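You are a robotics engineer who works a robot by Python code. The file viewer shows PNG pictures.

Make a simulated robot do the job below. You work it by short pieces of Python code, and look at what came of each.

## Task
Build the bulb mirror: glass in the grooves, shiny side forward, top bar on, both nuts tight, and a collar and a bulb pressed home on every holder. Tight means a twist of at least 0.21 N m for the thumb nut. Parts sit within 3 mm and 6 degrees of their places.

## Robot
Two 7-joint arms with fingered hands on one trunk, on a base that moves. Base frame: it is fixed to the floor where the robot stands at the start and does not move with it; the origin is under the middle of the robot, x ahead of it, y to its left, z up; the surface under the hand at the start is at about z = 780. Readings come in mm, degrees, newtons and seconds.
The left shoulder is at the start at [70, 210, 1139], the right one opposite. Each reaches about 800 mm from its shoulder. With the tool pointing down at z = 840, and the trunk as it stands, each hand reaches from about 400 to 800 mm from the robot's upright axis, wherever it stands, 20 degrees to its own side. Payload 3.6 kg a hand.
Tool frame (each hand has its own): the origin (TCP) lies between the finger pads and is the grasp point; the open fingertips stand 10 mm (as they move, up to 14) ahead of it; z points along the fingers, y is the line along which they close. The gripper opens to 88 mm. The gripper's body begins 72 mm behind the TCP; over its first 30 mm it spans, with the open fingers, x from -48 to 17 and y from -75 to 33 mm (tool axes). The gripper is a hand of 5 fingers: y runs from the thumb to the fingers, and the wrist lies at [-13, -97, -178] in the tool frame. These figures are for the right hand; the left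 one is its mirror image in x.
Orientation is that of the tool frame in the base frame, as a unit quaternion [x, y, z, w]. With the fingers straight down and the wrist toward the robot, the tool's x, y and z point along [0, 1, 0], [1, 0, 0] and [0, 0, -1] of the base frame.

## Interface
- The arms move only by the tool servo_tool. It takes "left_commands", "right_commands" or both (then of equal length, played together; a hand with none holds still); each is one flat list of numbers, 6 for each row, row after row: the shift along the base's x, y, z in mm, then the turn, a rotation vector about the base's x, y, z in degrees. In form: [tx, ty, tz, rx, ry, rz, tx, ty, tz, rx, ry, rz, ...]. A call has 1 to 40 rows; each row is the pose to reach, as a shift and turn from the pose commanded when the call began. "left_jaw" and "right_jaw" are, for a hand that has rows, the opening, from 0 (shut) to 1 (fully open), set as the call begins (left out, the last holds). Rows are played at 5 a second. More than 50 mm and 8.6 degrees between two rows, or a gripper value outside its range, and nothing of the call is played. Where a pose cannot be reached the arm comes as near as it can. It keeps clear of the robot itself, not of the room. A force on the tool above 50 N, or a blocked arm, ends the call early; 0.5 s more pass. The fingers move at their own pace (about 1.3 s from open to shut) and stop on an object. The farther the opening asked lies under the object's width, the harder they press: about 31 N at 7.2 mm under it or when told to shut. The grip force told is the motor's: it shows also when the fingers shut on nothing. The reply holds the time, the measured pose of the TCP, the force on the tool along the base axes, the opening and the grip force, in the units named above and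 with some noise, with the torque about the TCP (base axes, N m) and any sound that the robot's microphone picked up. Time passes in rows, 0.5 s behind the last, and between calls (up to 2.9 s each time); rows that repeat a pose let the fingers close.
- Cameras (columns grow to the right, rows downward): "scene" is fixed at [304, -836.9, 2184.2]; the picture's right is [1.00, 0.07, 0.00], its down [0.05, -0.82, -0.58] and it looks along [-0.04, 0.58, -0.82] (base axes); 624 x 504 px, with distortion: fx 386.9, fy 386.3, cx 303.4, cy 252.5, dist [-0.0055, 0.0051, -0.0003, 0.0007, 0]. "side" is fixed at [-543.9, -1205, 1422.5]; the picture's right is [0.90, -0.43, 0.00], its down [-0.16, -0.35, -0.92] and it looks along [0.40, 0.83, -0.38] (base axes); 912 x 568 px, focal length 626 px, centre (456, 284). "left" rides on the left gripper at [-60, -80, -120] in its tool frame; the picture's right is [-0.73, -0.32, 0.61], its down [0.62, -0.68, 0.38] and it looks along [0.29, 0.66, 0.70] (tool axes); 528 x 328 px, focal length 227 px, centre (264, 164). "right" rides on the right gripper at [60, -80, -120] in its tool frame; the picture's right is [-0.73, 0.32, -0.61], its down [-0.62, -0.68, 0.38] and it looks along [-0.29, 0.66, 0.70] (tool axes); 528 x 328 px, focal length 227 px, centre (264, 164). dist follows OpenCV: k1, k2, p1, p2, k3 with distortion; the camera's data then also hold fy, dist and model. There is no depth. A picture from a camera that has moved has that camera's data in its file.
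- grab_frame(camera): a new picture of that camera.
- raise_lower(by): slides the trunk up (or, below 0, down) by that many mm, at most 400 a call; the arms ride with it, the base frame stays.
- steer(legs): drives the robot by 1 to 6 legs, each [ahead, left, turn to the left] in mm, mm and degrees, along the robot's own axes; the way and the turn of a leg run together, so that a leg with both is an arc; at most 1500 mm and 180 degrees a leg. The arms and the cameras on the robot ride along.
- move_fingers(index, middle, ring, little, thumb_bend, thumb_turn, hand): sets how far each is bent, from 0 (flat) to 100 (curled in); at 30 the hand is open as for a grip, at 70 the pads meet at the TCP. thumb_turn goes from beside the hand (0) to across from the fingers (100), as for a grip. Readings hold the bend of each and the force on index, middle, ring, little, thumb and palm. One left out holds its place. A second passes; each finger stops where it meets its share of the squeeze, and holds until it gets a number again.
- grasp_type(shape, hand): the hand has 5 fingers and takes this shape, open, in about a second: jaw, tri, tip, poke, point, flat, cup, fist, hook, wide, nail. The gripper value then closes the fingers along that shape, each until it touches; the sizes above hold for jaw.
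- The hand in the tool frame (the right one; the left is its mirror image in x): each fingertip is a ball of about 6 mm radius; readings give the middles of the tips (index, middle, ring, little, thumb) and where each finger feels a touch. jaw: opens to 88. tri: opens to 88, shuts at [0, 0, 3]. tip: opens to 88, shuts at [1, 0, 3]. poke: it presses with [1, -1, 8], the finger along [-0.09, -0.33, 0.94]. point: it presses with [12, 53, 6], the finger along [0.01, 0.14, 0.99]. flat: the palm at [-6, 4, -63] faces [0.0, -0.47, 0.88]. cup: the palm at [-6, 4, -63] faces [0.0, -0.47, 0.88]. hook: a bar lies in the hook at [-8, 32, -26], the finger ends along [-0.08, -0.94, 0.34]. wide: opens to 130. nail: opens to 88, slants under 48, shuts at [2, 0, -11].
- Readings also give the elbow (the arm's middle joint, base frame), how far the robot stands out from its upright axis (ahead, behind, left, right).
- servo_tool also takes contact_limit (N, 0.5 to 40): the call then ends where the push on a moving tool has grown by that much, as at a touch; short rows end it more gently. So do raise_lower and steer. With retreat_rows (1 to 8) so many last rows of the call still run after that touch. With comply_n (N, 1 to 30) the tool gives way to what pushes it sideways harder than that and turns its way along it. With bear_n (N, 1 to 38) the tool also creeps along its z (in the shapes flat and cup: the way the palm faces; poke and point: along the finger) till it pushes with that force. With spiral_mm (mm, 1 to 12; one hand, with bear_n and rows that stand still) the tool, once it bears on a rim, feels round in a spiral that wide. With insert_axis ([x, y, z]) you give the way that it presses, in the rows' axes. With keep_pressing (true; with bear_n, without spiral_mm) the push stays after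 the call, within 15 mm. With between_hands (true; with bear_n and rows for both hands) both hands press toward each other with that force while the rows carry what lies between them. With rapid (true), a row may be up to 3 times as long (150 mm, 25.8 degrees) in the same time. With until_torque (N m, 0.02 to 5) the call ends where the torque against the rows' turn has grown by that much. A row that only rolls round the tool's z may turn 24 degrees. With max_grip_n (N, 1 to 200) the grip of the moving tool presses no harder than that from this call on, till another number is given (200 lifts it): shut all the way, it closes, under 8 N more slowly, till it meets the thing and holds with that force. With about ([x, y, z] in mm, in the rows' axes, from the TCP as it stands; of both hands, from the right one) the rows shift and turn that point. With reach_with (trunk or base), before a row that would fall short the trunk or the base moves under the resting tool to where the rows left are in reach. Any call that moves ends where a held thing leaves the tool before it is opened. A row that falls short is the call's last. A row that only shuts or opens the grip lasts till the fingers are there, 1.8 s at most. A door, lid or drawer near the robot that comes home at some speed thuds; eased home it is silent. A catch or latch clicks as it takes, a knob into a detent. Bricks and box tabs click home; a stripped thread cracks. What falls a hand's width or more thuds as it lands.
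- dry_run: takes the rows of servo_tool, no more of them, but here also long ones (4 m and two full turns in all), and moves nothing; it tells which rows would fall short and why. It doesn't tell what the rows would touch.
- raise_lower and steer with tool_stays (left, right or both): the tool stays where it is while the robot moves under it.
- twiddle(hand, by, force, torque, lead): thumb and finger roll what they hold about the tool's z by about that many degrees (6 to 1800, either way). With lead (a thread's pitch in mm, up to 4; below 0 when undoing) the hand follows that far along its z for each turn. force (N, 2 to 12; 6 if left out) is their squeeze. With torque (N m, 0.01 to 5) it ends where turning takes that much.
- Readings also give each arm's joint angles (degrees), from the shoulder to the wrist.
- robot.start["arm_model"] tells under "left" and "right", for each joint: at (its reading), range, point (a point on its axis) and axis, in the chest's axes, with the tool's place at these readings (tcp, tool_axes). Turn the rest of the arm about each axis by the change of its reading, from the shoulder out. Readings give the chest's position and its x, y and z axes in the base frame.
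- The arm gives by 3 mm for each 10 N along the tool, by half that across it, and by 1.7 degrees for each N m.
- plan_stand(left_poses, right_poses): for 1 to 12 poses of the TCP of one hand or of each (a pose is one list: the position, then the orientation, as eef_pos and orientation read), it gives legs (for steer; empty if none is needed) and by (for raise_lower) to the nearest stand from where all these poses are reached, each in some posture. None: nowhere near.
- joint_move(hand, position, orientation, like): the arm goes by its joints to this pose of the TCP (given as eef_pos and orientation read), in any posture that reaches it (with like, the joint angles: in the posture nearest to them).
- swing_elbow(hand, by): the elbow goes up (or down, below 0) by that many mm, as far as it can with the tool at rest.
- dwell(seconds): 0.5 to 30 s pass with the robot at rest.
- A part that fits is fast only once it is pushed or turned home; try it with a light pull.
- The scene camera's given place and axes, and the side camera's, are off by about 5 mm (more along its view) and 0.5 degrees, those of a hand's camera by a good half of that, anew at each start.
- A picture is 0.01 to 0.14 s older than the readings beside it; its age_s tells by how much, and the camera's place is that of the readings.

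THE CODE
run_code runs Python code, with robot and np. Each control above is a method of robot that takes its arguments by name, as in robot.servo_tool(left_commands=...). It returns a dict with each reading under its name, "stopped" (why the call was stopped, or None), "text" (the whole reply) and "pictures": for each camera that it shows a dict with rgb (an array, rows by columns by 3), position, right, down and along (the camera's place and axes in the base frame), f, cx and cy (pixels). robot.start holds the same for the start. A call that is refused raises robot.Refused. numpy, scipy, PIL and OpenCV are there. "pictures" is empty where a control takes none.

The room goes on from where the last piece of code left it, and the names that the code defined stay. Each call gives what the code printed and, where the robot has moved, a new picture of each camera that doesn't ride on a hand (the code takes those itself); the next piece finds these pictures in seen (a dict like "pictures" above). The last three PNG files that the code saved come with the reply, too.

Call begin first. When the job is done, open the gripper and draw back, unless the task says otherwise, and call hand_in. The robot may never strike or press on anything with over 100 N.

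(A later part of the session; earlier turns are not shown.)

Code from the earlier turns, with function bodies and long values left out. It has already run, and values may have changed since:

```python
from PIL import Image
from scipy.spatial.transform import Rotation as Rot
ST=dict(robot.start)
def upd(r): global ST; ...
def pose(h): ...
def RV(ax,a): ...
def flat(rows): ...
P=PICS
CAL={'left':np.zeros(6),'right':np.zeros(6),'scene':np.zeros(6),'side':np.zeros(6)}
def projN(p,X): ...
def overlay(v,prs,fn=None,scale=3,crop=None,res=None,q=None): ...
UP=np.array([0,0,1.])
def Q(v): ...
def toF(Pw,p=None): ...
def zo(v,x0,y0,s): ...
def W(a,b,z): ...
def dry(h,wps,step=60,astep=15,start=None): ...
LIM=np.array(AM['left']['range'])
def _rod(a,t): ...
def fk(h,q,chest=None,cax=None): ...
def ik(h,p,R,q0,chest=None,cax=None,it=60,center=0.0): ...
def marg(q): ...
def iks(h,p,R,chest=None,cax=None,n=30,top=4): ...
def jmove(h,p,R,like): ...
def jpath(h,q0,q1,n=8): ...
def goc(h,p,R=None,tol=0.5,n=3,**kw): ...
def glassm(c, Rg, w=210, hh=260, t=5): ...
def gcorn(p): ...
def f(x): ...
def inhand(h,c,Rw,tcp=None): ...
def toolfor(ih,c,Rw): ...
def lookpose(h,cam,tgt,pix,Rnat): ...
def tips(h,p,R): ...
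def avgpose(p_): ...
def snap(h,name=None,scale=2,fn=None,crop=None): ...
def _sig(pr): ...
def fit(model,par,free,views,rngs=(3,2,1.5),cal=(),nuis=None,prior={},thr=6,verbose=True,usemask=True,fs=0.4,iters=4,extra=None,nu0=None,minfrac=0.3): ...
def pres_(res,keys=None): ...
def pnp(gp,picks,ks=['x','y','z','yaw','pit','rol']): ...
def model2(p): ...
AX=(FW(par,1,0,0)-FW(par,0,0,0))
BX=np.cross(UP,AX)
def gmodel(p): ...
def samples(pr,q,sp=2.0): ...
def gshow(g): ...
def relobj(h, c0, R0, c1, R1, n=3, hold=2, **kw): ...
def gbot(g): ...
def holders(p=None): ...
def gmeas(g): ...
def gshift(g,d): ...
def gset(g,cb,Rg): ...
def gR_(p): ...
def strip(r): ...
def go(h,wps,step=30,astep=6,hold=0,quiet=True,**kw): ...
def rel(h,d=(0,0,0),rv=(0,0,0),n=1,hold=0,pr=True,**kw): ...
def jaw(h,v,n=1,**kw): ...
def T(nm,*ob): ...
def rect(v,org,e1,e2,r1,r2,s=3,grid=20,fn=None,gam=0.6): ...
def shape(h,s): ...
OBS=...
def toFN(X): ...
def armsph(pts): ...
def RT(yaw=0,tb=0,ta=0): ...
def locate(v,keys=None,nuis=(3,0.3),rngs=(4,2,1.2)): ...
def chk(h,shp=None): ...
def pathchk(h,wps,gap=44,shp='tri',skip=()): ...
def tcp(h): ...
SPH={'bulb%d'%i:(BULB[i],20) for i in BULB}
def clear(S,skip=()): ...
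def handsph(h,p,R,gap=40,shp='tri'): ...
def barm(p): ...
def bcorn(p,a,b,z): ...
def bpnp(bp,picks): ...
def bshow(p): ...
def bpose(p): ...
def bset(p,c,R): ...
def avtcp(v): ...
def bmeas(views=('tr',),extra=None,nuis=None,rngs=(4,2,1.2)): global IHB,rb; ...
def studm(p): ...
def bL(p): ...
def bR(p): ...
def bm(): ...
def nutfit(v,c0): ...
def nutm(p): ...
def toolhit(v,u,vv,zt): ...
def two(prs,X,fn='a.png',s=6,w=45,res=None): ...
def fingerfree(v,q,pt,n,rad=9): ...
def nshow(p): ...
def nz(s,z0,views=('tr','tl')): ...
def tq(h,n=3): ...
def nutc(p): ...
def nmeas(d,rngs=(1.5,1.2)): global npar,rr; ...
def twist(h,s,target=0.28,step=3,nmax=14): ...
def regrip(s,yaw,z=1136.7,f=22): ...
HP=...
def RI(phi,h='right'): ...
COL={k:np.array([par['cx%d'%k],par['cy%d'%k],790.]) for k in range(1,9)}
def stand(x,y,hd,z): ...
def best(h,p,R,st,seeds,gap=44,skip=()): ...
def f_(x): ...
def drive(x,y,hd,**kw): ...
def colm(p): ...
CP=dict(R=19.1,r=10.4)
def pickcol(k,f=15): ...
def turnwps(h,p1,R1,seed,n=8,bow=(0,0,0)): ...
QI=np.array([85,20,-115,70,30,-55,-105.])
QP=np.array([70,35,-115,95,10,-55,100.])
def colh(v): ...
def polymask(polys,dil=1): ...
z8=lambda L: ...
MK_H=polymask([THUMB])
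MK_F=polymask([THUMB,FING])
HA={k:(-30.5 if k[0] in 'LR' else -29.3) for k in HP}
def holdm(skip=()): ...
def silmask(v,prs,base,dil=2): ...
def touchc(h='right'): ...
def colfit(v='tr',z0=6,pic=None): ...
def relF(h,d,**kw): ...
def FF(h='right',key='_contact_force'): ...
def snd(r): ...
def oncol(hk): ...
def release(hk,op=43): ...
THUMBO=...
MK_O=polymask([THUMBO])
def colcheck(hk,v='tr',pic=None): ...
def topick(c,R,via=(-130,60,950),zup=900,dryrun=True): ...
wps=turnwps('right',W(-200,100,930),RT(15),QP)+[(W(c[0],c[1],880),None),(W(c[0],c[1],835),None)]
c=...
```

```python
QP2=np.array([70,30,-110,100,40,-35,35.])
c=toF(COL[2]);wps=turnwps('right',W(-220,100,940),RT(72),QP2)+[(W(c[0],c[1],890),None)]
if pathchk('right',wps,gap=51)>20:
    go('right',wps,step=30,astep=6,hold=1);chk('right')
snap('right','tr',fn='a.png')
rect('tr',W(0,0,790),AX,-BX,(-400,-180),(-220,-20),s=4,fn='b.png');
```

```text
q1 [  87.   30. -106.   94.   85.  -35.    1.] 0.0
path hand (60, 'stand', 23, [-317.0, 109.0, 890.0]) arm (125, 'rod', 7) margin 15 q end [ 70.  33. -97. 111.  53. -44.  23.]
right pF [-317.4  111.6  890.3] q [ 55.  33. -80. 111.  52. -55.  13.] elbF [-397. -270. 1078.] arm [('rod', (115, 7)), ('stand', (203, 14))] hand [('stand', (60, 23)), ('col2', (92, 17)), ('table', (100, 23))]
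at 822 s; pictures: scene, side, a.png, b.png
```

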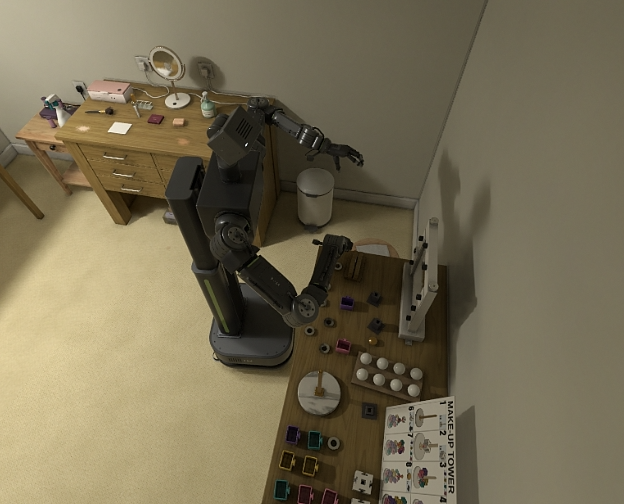

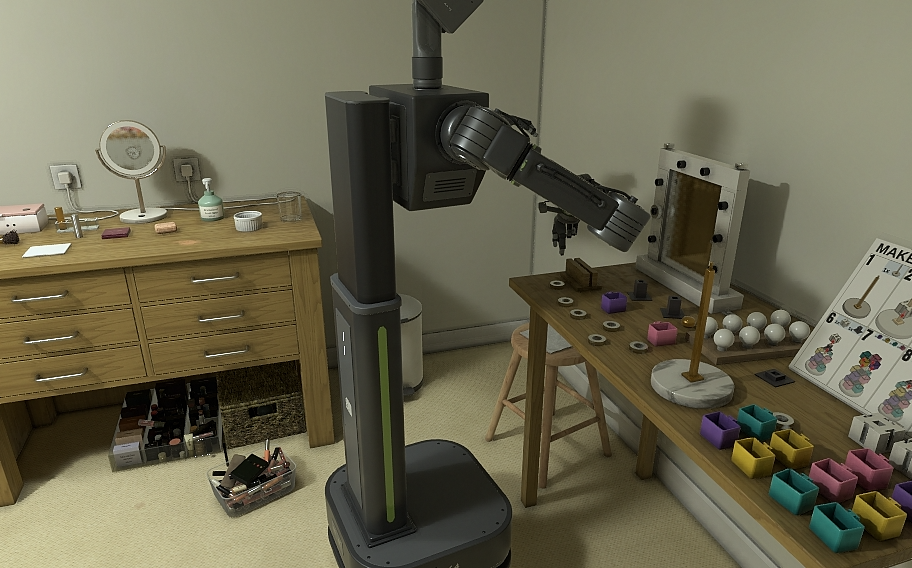

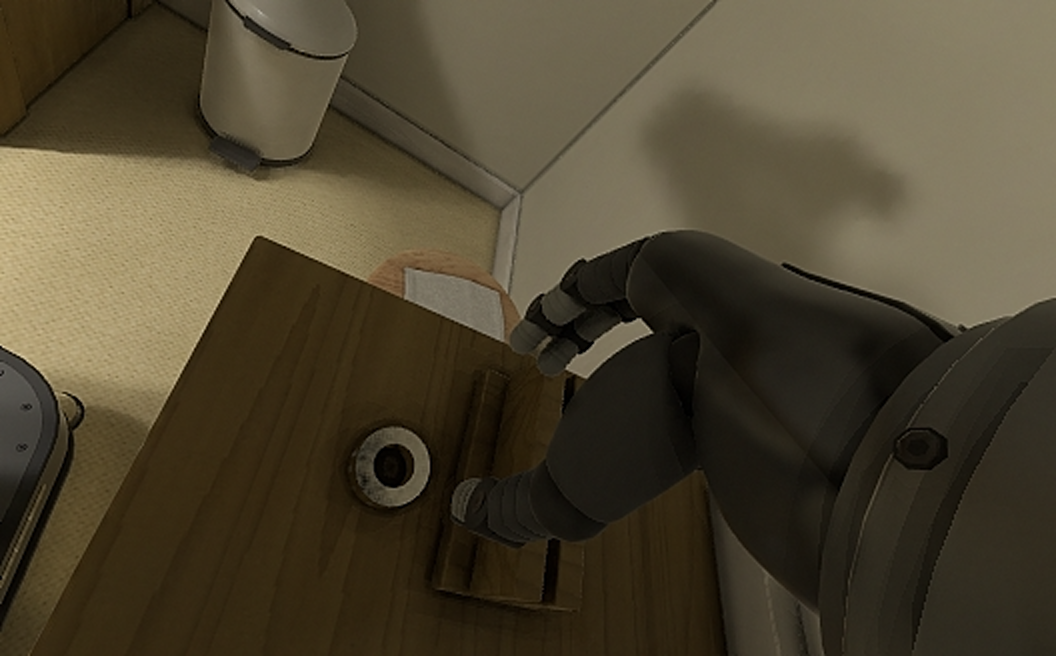

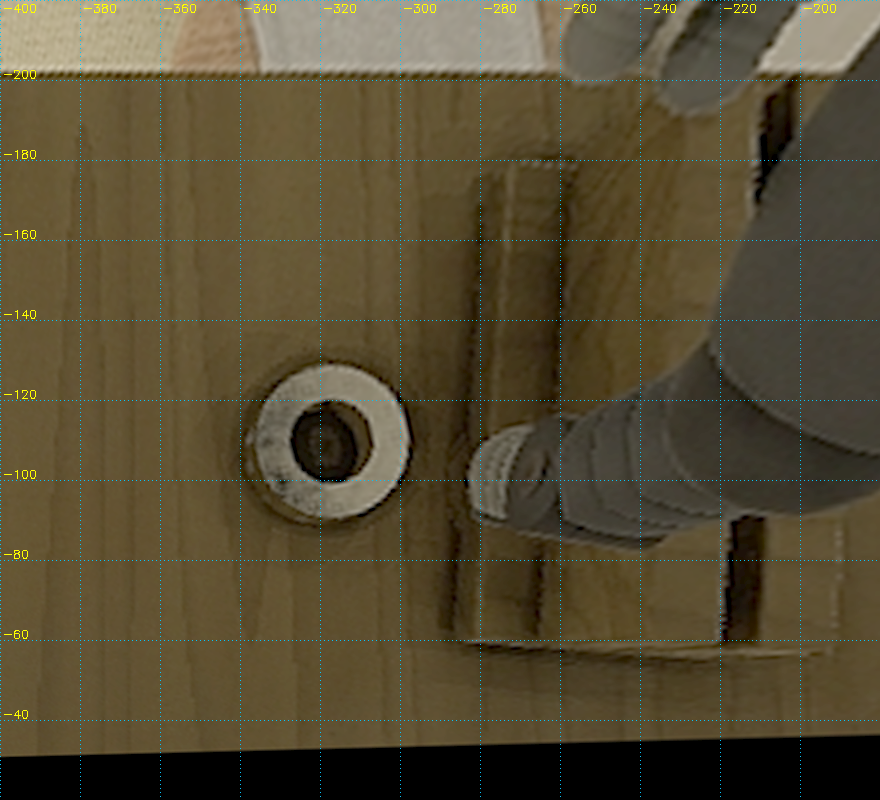

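```python
def pickcol(k,f=15):
    snap('right','tr')
    rr=fit(colm,dict(CP,x=COL[k][0],y=COL[k][1],z=790),['x','y'],['tr'],rngs=(4,2,1.2),usemask=False,thr=4,verbose=False)
    c=np.array([rr['par']['x'],rr['par']['y'],790.]);tp,tR=avtcp('tr');print('collar',k,toF(c),'moved',c-COL[k],'n',sum(map(len,rr['rs'])))
    if np.linalg.norm(c-COL[k])>4: print('CHECK');return False
    d=c+tR.apply([0,1.2,0])-tp
    r=rel('right',[d[0],d[1],d[2]+6],n=8,pr=False,contact_limit=2.5)
    if r['stopped']: print('EARLY TOUCH',toF(tcp('right')),ST.get('right_touch'));return False
    r=upd(robot.servo_tool(right_commands=flat([[0,0,-1.0*(i+1),0,0,0] for i in range(10)]),contact_limit=2))
    z=tcp('right')[2];print('touch z %.1f'%z,bool(r['stopped']),ST.get('right_touch'))
    if z>793: print('TOO HIGH');return False
    rel('right',(0,0,0.9),pr=False)
    jaw('right',0.0,n=3,max_grip_n=f)
    rel('right',(0,0,40),n=6,hold=1,pr=False);SPH.pop('col%d'%k,None);print('gap',ST['right_finger_gap'],ST['right_finger forces']);return True
go('right',(W(c[0],c[1],840),RT(76)),step=15,hold=2);chk('right')
pickcol(2);chk('right')
snap('right','tr',fn='a.png')
```

```text
right pF [-316.   109.3  838.6] q [ 52.  32. -83. 103.  53. -48.   3.] elbF [-406. -267. 1062.] arm [('rod', (120, 7)), ('stand', (152, 14))] hand [('stand', (23, 23)), ('col2', (44, 17)), ('table', (49, 23))]
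collar 2 [-316.1  110.1  790. ] moved [0.9 1.  0. ] n 96
touch z 790.3 True [None, [-11.7, 30.3, 9.9], None, None, None]
jaw 0.0 gap 31.7 grip 11.9 F [0.06, -0.07, 0.23] T [0.0, 0.02, 0.04] tips [[7.5, 21.3, 2.5], [-6.7, 19.9, 3.5], [-21.3, -6.2, -51.5], [-29.7, -6.1, -55.9], [0.7, -21.8, 1.8]] ff [5.0, 4.1, 0.0, 0.1, 9.0, 0.0] touch [[6.6, 17.9, 3.3], [-6.1, 17.2, 2.7], None, None, [0.7, -18.0, 2.1]] None []
gap 28.6 [7.3, 5.6, 0.1, 0.0, 13.4, 0.0]
right pF [-315.4  109.2  829.7] q [ 50.  31. -82. 102.  53. -47.   3.] elbF [-409. -264. 1057.] arm [('rod', (123, 7)), ('stand', (144, 14))] hand [('stand', (22, 22)), ('table', (40, 23)), ('col3', (81, 17))]
at 833 s; pictures: scene, side, a.png
```

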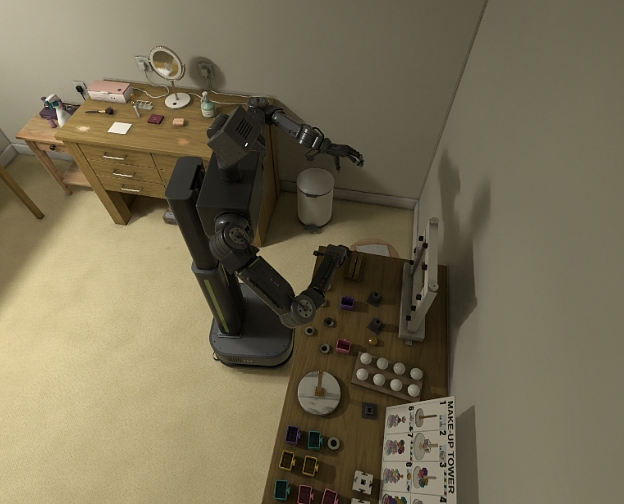

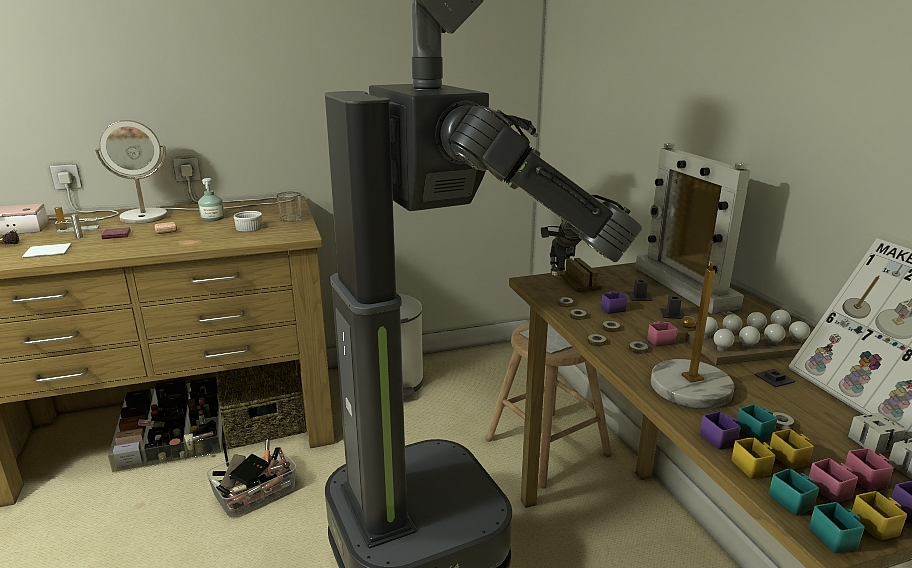

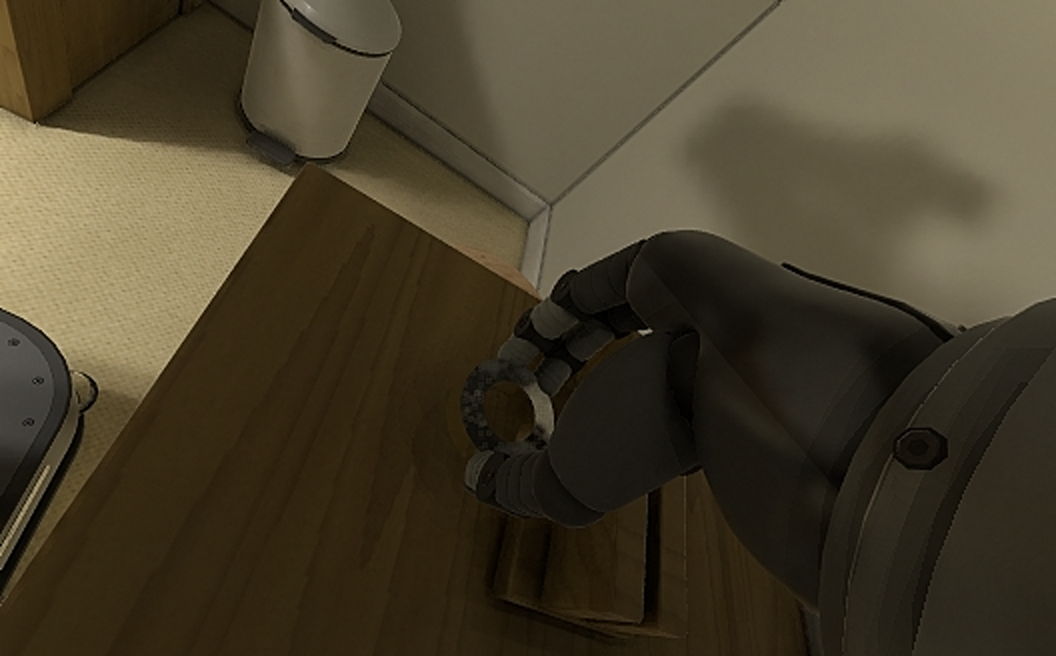

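```python
DONE={'L2'}
def holdm(skip=()):
    def m(p):
        d=AX*p['da']+BX*p['db']+UP*p['dz'];o={}
        for k in HP:
            if k in skip: continue
            if k in DONE:
                o[k]=(('cyl',W(HA[k]+13.9,HP[k][0],HP[k][1]-0.8)+d,W(HA[k]+3.9,HP[k][0],HP[k][1]-0.8)+d,19.1),0)
                o[k+'m']=(('cyl',W(HA[k]+3.9,*HP[k])+d,W(HA[k],*HP[k])+d,9.5),-1)
            else: o[k]=(('cyl',W(HA[k]+13.6,*HP[k])+d,W(HA[k],*HP[k])+d,9.5),-1)
        return o
    return m
def colfit(v='tr',z0=6,pic=None):
    tc=touchc();m=colh(v);P[v]['mask']=MK_H;y0=tc[1] if tc else -1
    p0=dict(x=-0.3,y=y0,z=z0,rx=0,ry=0)
    r1=fit(m,p0,list(p0),[v],rngs=(3,2,1),prior=dict(x=(0,1.5),y=(y0,0.8),z=(z0,0.7),rx=(0,3),ry=(0,3)),thr=5,verbose=False,minfrac=0.15)
    P[v]['mask']=silmask(v,[m(r1['par'])['ob'][0]],MK_F)
    try: r2=fit(holdm(),dict(da=0,db=0.5,dz=0),['da','db','dz'],[v],rngs=(3,2,1.2),prior=dict(da=(0,0.8),db=(0.5,1.2),dz=(0,1.2)),thr=5,verbose=False,minfrac=0.2)
    except ValueError: r2=dict(par=dict(da=0,db=0.5,dz=0),sig={},obs=[],cal=CAL,nu={v:np.zeros(6)})
    print('touch',None if tc is None else np.round(tc,1),end=' ');pres_(r1);pres_(r2);print([(o[1],len(o[2])) for o in r2['obs']])
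    if pic:
        a=overlay(v,m(r1['par']),None,6,(185,125,295,255),res=r1);b=overlay(v,holdm()(r2['par']),None,6,(185,125,295,255),res=r2)
        Image.fromarray(np.hstack([a,b])).save(pic)
    tp,tR=avtcp(v);p=r1['par'];Rr=tR*Rot.from_euler('xy',[p['rx'],p['ry']],degrees=True);n=Rr.apply([0,0,1]);c=tp+tR.apply([p['x'],p['y'],p['z']])+5*n
    cF=toF(c)-np.array([r2['par'][k] for k in('da','db','dz')]);print('collar back centre F',np.round(cF,2),'normal deg',np.round(np.degrees([n@BX,n[2]]),1))
    return cF,n
def tohold(hk,phi=185,a=-60,gap=30,lift=None,minc=8,skip=()):
    b,z=HP[hk];p,R=pose('right');pf=toF(p)
    w0=lift or [(W(pf[0]+max(0,min(60,-260-pf[0])),pf[1],895),None)]
    if pathchk('right',w0,gap=gap,skip=skip)<minc: return False
    go('right',w0,step=20)
    wps=turnwps('right',W(-115,b*0.8,max(z,940)),RI(phi),QI)
    if pathchk('right',wps,gap=gap,skip=skip)<20: return False
    r=go('right',wps,step=30,astep=6,hold=1)
    if r['stopped'] or strip(r): return False
    wps=[(W(-90,b,z-1),RI(phi)),(W(a,b,z-1),None)]
    if pathchk('right',wps,gap=gap,skip=skip)<5: return False
    r=go('right',wps,step=12,hold=2);chk('right');return not(r['stopped'] or strip(r))
if tohold('L1'):
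    snap('right','tr');cF,n=colfit(pic='a.png')
```

```text
path hand (16, 'stand', 23, [-304.0, 109.0, 843.0]) arm (120, 'rod', 7) margin 31 q end [ 61.  31. -81.  97.  68. -50.  -4.]
q1 [  82.   11. -116.   86.   25.  -68.  -65.] 0.0
path hand (61, 'stand', 20, [-254.0, 109.0, 897.0]) arm (128, 'rod', 7) margin 16 q end [  89.    7. -125.   86.   30.  -65.  -57.]
path hand (20, 'holdL', 17, [-60.0, 125.0, 879.0]) arm (101, 'stand', 14) margin 16 q end [  72.   -0. -115.   55.   24.  -53.  -71.]
right pF [-59.7 125.6 879.9] q [  73.   -1. -116.   56.   24.  -53.  -69.] elbF [-358.  -91. 1129.] arm [('stand', (103, 14)), ('table', (148, 14))] hand [('holdL', (20, 17)), ('fbase', (31, 19)), ('postL', (34, 23))]
touch [ 2.6  0.4 18.6] {'x': (1.53, 0.21), 'y': (0.17, 0.32), 'z': (5.87, 0.47), 'rx': (0.19, 0.68), 'ry': (-1.41, 0.71)}
{'da': (0.02, 0.61), 'db': (1.85, 0.29), 'dz': (-0.55, 0.16)}
[('L2', 20), ('L1', 15)]
collar back centre F [-48.6 122.8 879.6] normal deg [1.3 0.4]
at 842 s; pictures: scene, side, a.png
```

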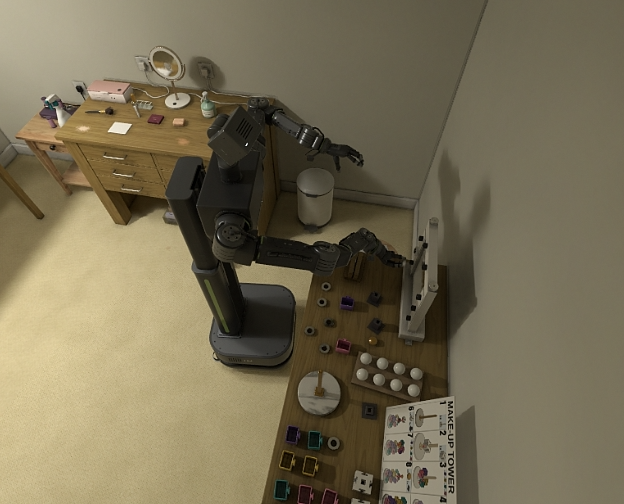

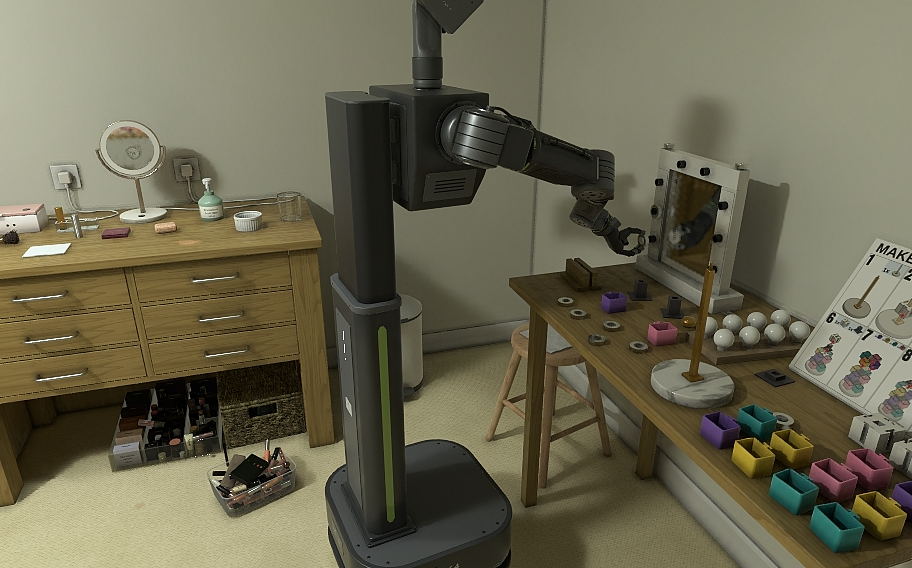

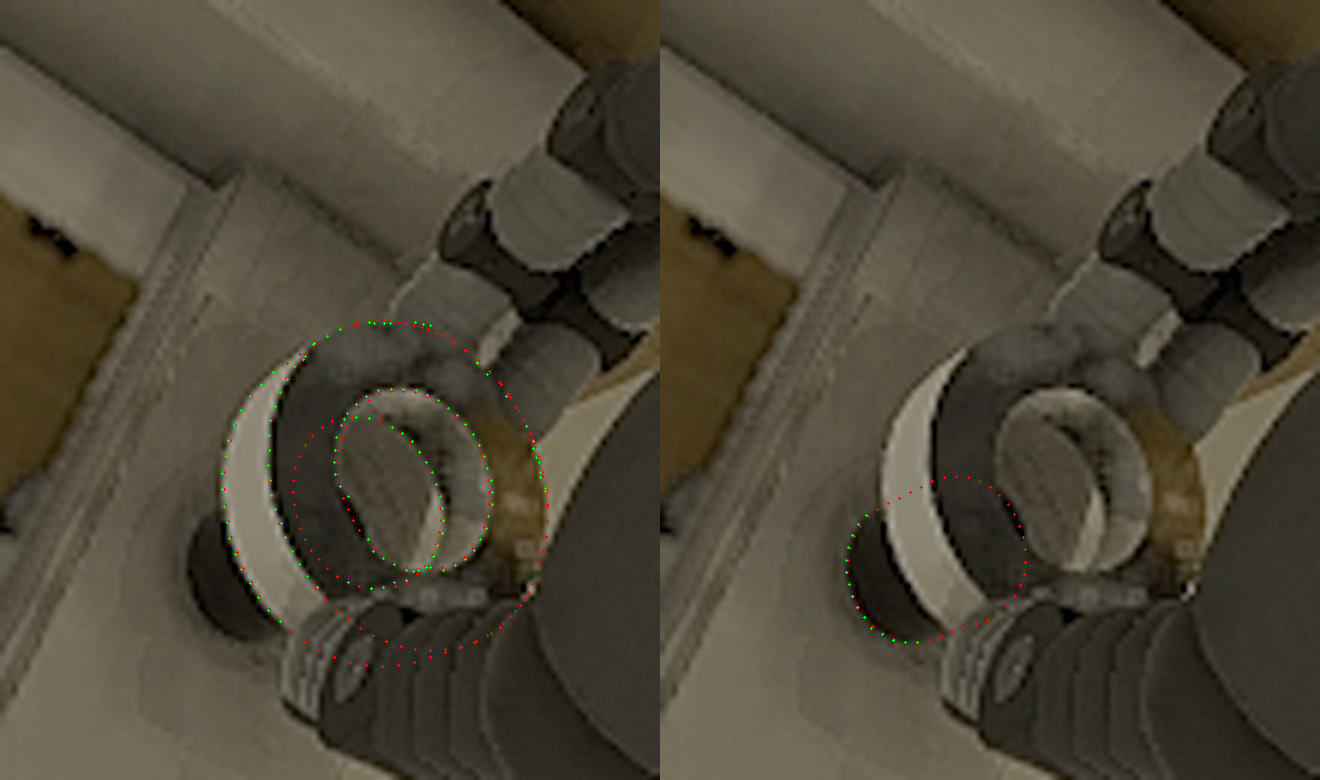

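```python
def putcol(hk,cF,n):
    tp,tR=avtcp('tr');zb=-(toF(tp)[0]-cF[0])
    ax=np.cross(n,AX);ang=np.degrees(np.arcsin(np.linalg.norm(ax)));rv=ax/np.linalg.norm(ax)*ang*0.7 if ang>1 else np.zeros(3)
    d=np.array([HA[hk]-3,*HP[hk]])-cF;d=AX*d[0]+BX*d[1]+UP*d[2]-np.cross(np.radians(rv),AX*zb)
    r=rel('right',d,rv,n=4,hold=2,pr=False)
    snap('right','tr2')
    r=relF('right',(21,0,0),n=21,contact_limit=3,pr=False);a=toF(tcp('right'));print('stop at',np.round(a,1),'collar back',round(a[0]+zb,1),'depth',round(a[0]+zb-HA[hk],1),FF(),ST['right_finger forces'])
    snap('right','tr3')
    Image.fromarray(np.hstack([overlay(v,{},None,5,(195,135,295,245)) for v in('tr2','tr3')])).save('b.png')
    return a[0]+zb-HA[hk]>11.5
ok=putcol('L1',cF,n);print(ok)
if ok:
    release('L1');DONE.add('L1');snap('right','tr');colcheck('L1',pic='a.png')
```

```text
!! stopped in row 20 (right hand): the force on the tool changed by as much as was asked; the commanded pose now lies on the row's line, as far along as the tool got []
stop at [-27.2 129.2 879.7] collar back -16.3 depth 14.2 [-1.6 -0.   0.8] [8.5, 6.3, 0.1, 0.1, 14.1, 0.1]
True
jaw 0.48863636363636365 gap 43.6 grip 0.0 F [-1.38, 0.22, 0.09] T [-0.01, 0.0, 0.02] tips [[7.0, 27.7, 3.1], [-6.5, 30.1, 2.6], [-20.5, -6.0, -47.3], [-30.9, -6.9, -51.5], [0.1, -27.3, 3.1]] ff [0.0, 1.0, 0.1, 0.0, 0.2, 0.1] touch [None, [-10.9, 28.8, 10.2], None, None, None] None []
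jaw 0.2159090909090909 gap 18.6 grip 0.1 F [0.04, 0.16, -0.02] T [0.02, -0.05, 0.02] tips [[6.8, 16.1, 3.3], [-7.2, 15.7, 2.9], [-21.6, -6.5, -46.4], [-30.9, -6.9, -51.5], [-0.5, -16.8, 3.4]] ff [0.1, 0.0, 0.0, 0.1, 0.0, 0.0] touch None None []
  !! stopped in row 9 (right hand): the force on the tool changed by as much as was asked; the commanded pose now lies on the row's line, as far along as the tool got []
seat [-36.5 127.4 879.7] [-5.7 -0.8 -0.4] [3.9, 2.7, 0.0, 0.0, 0.1, 0.1] [[7.0, 16.4, 9.9], [-11.5, 12.9, 9.7], None, None, None]
jaw 0.58 gap 50.7 grip 0.0 F [0.15, 0.29, 0.12] T [-0.01, 0.0, 0.0] tips [[7.2, 30.5, 2.7], [-6.0, 31.5, 3.0], [-21.6, -6.5, -46.4], [-30.9, -6.9, -51.5], [0.0, -32.0, 2.7]] ff [0.0, 0.0, 0.1, 0.0, 0.0, 0.1] touch None None []
{'da': (-0.28, 0.54), 'db': (1.95, 0.27), 'dz': (-0.84, 0.31), 's': (0.76, 0.51), 'tb': (-0.55, 0.91), 'tz': (-0.18, 0.91)}
at 859 s; pictures: scene, side, b.png, a.png
```

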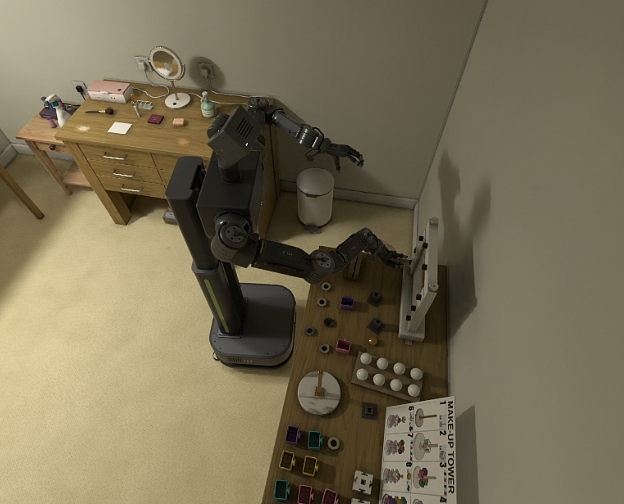

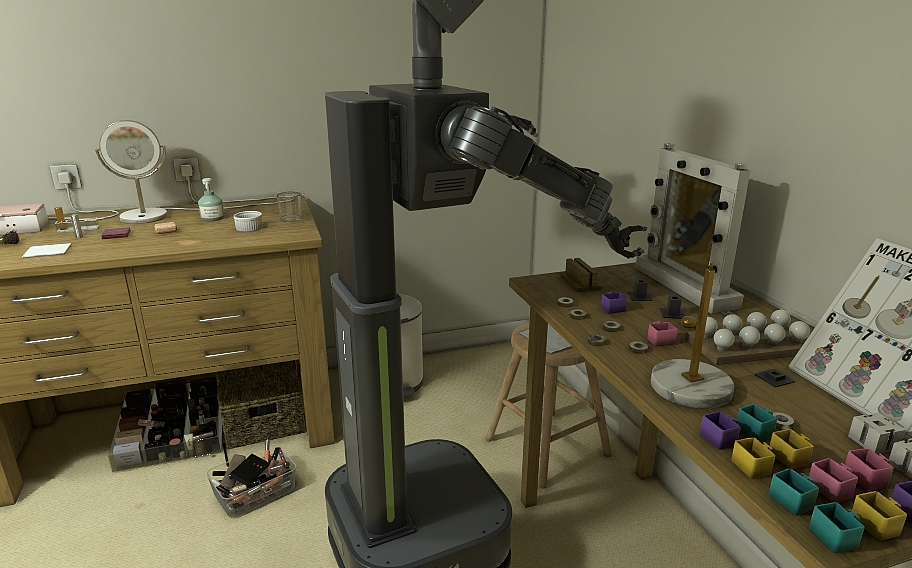

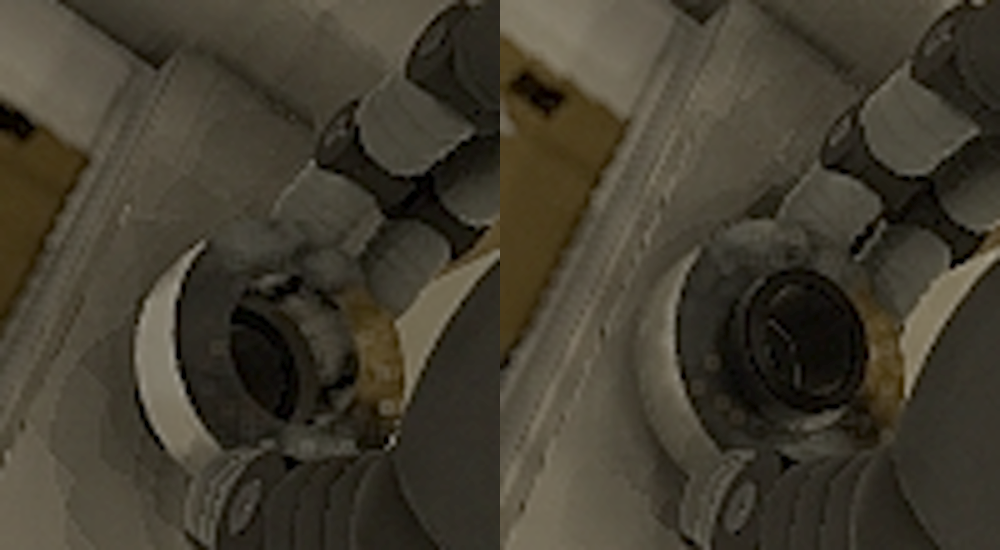

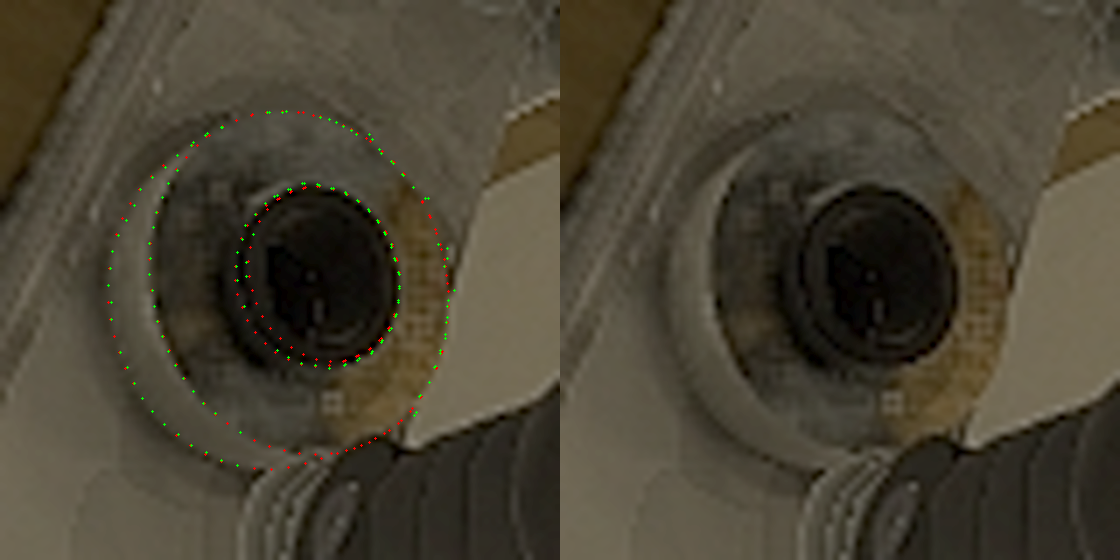

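```python
def topick(c,R,seed,zh=838,skip=(),gap=51,via=None,minc=8):
    p,_=pose('right');pf=toF(p)
    w0=[(W(-105,pf[1],pf[2]+5),None),(W(-115,pf[1]*0.8,min(1040,max(pf[2],940))),None)]
    if pathchk('right',w0,gap=gap)<5: return False
    r=go('right',w0,step=20)
    v=via or (max(c[0],-230),c[1]*0.7,935)
    wps=turnwps('right',W(*v),R,seed)
    if pathchk('right',wps,gap=gap)<20: return False
    r=go('right',wps,step=30,astep=6,hold=1);chk('right')
    if r['stopped'] or strip(r): return False
    wps=[(W(c[0],c[1],zh+35),R),(W(c[0],c[1],zh),None)]
    if pathchk('right',wps,gap=gap,skip=skip)<minc: return False
    r=go('right',wps,step=18,hold=2);chk('right');return not(r['stopped'] or strip(r))
QP45=np.array([60,45,-109,115,15,-45,68.])
ok=topick(toF(COL[3]),RT(50),QP45) and pickcol(3) and tohold('L3')
print(ok)
if ok: snap('right','tr');cF,n=colfit(pic='a.png')
```

```text
path hand (32, 'fbase', 20, [-72.0, 128.0, 882.0]) arm (104, 'stand', 14) margin 7 q end [ 67.  14. -95.  85.  13. -74. -80.]
q1 [  85.   48. -106.  111.   58.  -40.   36.] 0.0
path hand (68, 'stand', 18, [-140.0, 79.0, 938.0]) arm (104, 'rod', 7) margin 6 q end [ 61.  49. -77. 111.  56. -54.  23.]
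right pF [-229.1    0.7  935.5] q [ 41.  41. -50. 112.  51. -68.  12.] elbF [-443. -319. 1058.] arm [('rod', (110, 7)), ('tbase', (202, 7))] hand [('stand', (102, 20)), ('purple', (106, 17)), ('sp2', (109, 23))]
path hand (44, 'col3', 20, [-348.0, -0.0, 838.0]) arm (112, 'rod', 7) margin 15 q end [ 28.  49. -65. 124.  27. -56.  29.]
right pF [-348.1    0.3  838.9] q [ 20.  46. -56. 124.  27. -59.  24.] elbF [-521. -349. 1022.] arm [('rod', (168, 8)), ('purple', (179, 14))] hand [('col3', (44, 17)), ('stand', (45, 22)), ('table', (49, 20))]
collar 3 [-347.1    0.1  790. ] moved [1. 0. 0.] n 93
touch z 790.8 True [None, [-9.4, 31.2, 10.2], None, None, [2.8, -35.9, 10.6]]
jaw 0.0 gap 30.6 grip 11.7 F [0.12, 0.04, 0.1] T [-0.01, 0.03, 0.0] tips [[7.2, 20.7, 3.3], [-7.4, 20.5, 2.8], [-21.0, -7.0, -51.1], [-29.9, -6.1, -55.5], [0.2, -23.5, 1.6]] ff [5.6, 4.9, 0.0, 0.0, 10.4, 0.0] touch [[6.8, 17.7, 3.8], [-5.8, 15.6, 2.8], None, None, [0.1, -18.7, 2.2]] None []
gap 29.3 [7.3, 6.0, 0.1, 0.0, 13.6, 0.0]
path hand (47, 'stand', 22, [-336.0, 0.0, 843.0]) arm (124, 'rod', 7) margin 19 q end [ 35.  46. -56. 120.  41. -62.  20.]
q1 [ 102.   10. -123.   95.   41.  -67.  -61.] 0.0
path hand (69, 'stand', 20, [-280.0, 6.0, 900.0]) arm (101, 'rod', 7) margin 14 q end [ 101.   10. -121.   95.   41.  -67.  -63.]
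path hand (20, 'holdL', 20, [-60.0, 125.0, 1039.0]) arm (158, 'bar', 14) margin 12 q end [  94.    6. -115.   77.   41.  -62.  -75.]
right pF [ -58.9  124.2 1038.5] q [  92.    7. -112.   77.   40.  -64.  -76.] elbF [-334. -128. 1238.] arm [('bar', (160, 14)), ('nutL', (176, 14))] hand [('holdL', (19, 23)), ('bar', (28, 17)), ('postL', (33, 23))]
True
touch [ 3.9 -0.5 18.7] {'x': (0.8, 0.21), 'y': (0.07, 0.33), 'z': (5.37, 0.48), 'rx': (-0.11, 0.71), 'ry': (-1.11, 0.72)}
{'da': (-0.25, 0.17), 'db': (0.95, 0.07), 'dz': (0.25, 0.07)}
[('TL', 46), ('L3', 16), ('L2', 30), ('L2m', 15), ('L1', 37), ('L1m', 9)]
collar back centre F [ -48.4  123.5 1038.4] normal deg [ 0.8 -0.3]
at 888 s; pictures: scene, side, a.png
```

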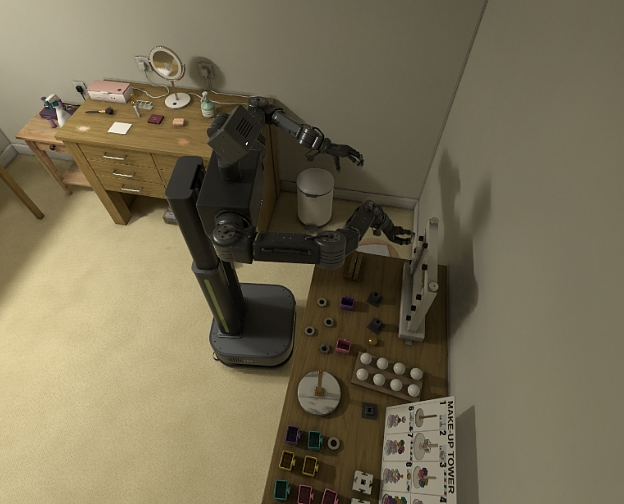

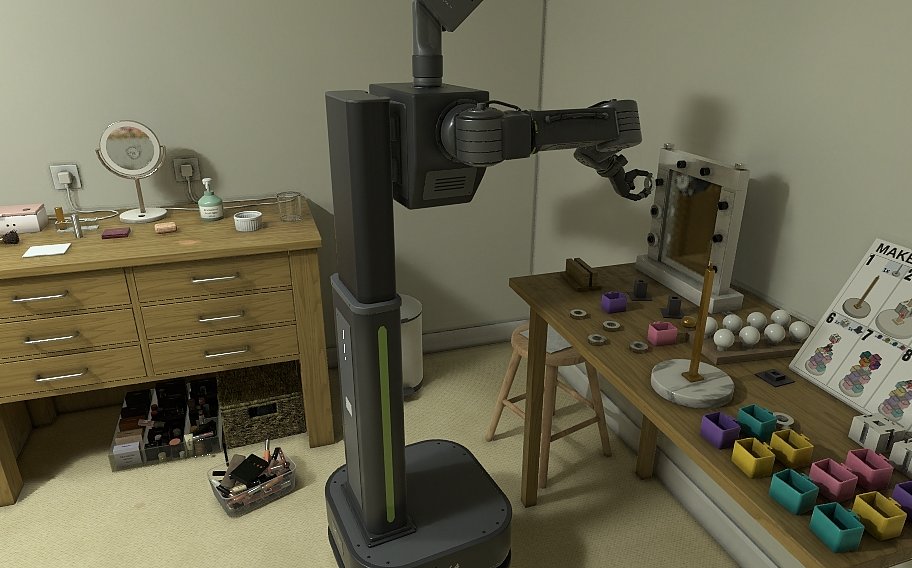

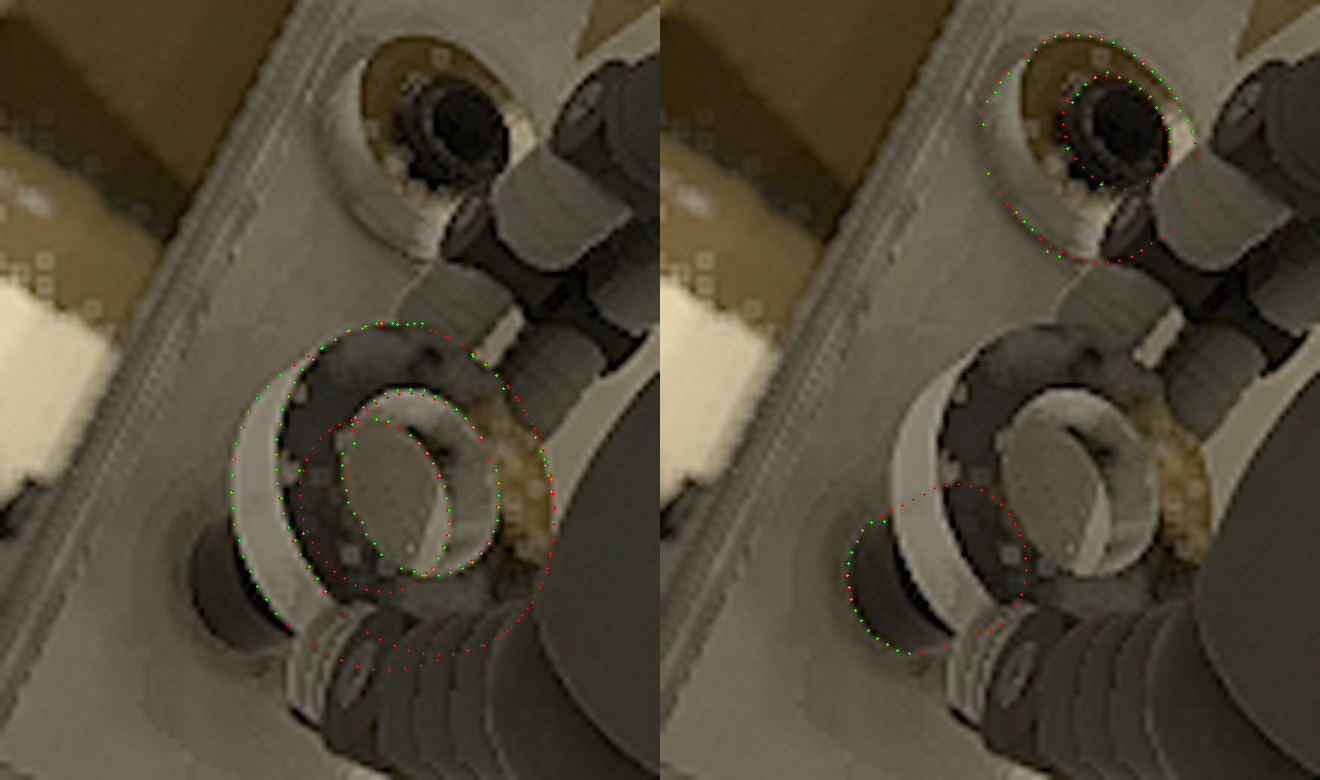

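```python
def finishcol(hk):
    ok=putcol(hk,cF,n);print(ok)
    if ok:
        release(hk);DONE.add(hk);snap('right','tr');colcheck(hk,pic='a.png');chk('right')
    return ok
finishcol('L3')
```

```text
!! stopped in row 21 (right hand): the force on the tool changed by as much as was asked; the commanded pose now lies on the row's line, as far along as the tool got []
stop at [ -27.9  127.2 1040.5] collar back -17.3 depth 13.2 [-0.5 -0.6 -0.1] [7.7, 6.7, 0.1, 0.1, 14.6, 0.0]
True
jaw 0.48863636363636365 gap 44.8 grip 8.0 F [-1.03, 0.07, -0.25] T [-0.03, -0.01, 0.0] tips [[6.7, 27.7, 3.0], [-7.7, 27.0, 3.1], [-19.9, -6.0, -47.0], [-31.2, -6.2, -53.9], [-0.5, -29.8, 3.4]] ff [0.1, 0.1, 0.0, 0.0, 0.9, 0.0] touch [None, None, None, None, [3.7, -34.4, 10.3]] None []
  !! stopped in row 2 (right hand): the held thing left the tool; the commanded pose is now the measured one []
jaw 0.2159090909090909 gap 30.5 grip 10.6 F [-1.13, 0.09, 0.15] T [0.01, -0.03, 0.01] tips [[8.4, 21.5, 3.0], [-6.7, 21.7, 3.6], [-20.7, -6.1, -50.2], [-30.1, -6.6, -54.3], [-0.5, -21.6, 2.7]] ff [6.6, 5.2, 0.0, 0.1, 12.0, 0.0] touch [[6.9, 17.6, 4.5], [-6.3, 17.1, 2.6], None, None, [0.8, -18.3, 2.6]] None []
seat [ -30.9  125.9 1040.2] [-1.5  2.5 -0.1] [7.7, 6.9, 0.0, 0.0, 13.3, 0.0] [[7.3, 17.2, 3.0], [-6.4, 17.5, 3.1], None, None, [0.1, -18.2, 1.8]]
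jaw 0.58 gap 52.2 grip 0.1 F [-0.03, -0.12, 0.0] T [0.03, -0.02, 0.02] tips [[6.8, 31.3, 3.0], [-7.5, 31.0, 3.2], [-20.7, -5.4, -47.3], [-29.2, -6.5, -52.0], [-0.3, -32.2, 2.4]] ff [0.1, 0.1, 0.0, 0.1, 0.0, 0.1] touch None None []
{'da': (-0.8, 0.61), 'db': (1.44, 0.35), 'dz': (-0.46, 0.37), 's': (1.95, 0.59), 'tb': (-1.48, 1.53), 'tz': (1.37, 2.22)}
right pF [ -53.2  125.2 1040.8] q [  92.    7. -111.   75.   40.  -63.  -78.] elbF [-334. -128. 1233.] arm [('bar', (152, 14)), ('nutL', (167, 14))] hand [('holdL', (13, 23)), ('bar', (16, 17)), ('postL', (27, 23))]
at 905 s; pictures: scene, side, b.png, a.png
```

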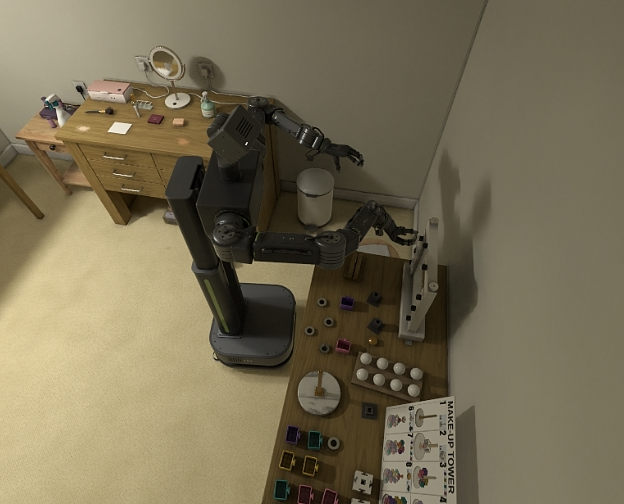

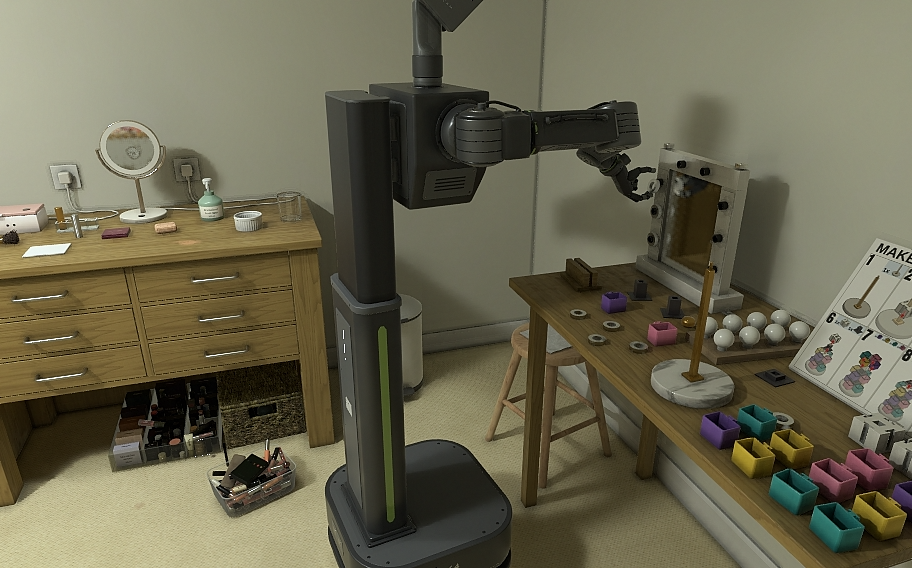

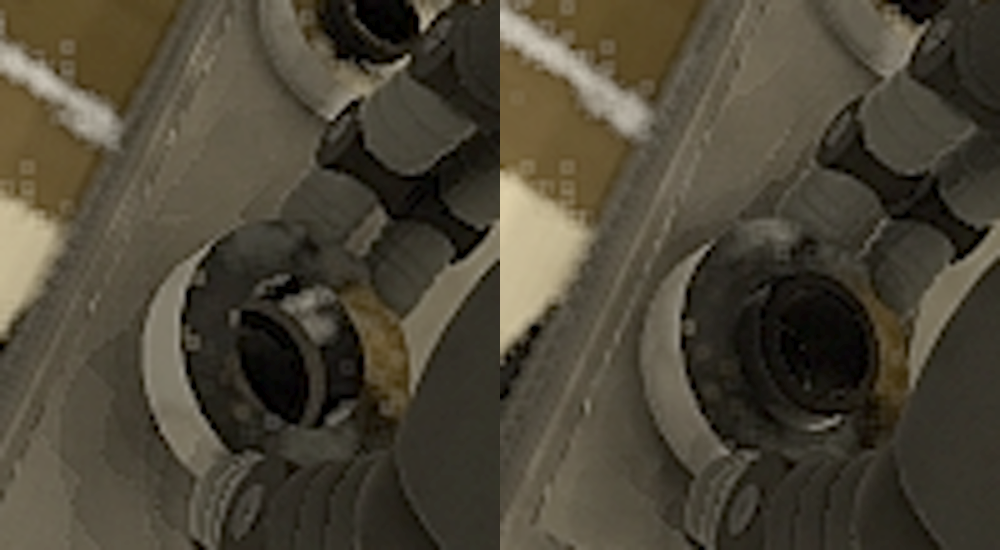

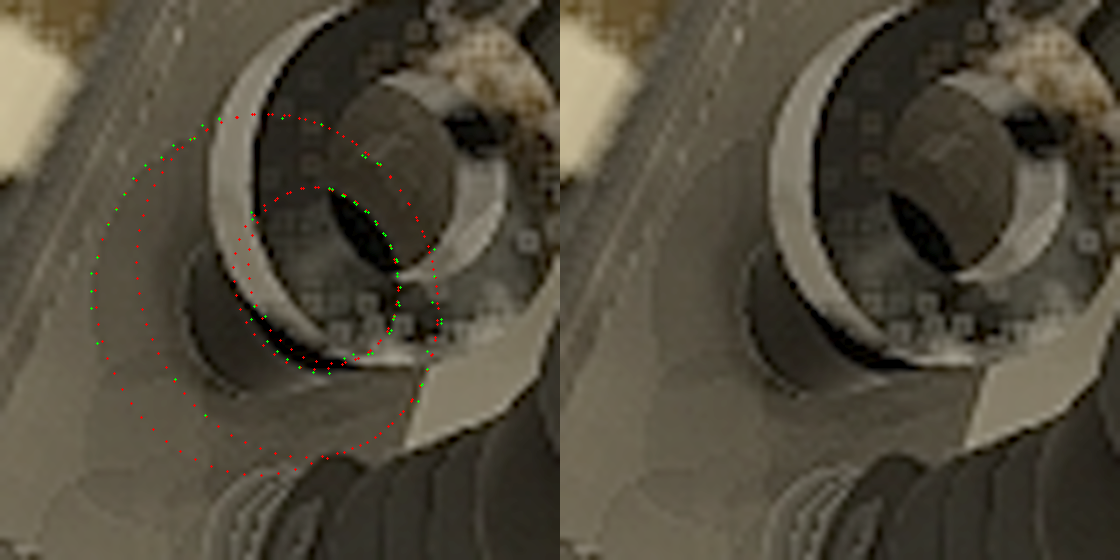

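```python
DONE.discard('L3')
snap('right','tr4',fn='a.png',scale=7,crop=(185,125,305,255))
snap('side','sd',fn='b.png',scale=8,crop=(610,150,690,220))
print(ST['right_finger forces'],ST['right_fingertips'])
```

```text
[0.1, 0.1, 0.0, 0.1, 0.0, 0.1] [[6.8, 31.3, 3.0], [-7.5, 31.0, 3.2], [-20.7, -5.4, -47.3], [-29.2, -6.5, -52.0], [-0.3, -32.2, 2.4]]
at 905 s; pictures: a.png, b.png
```

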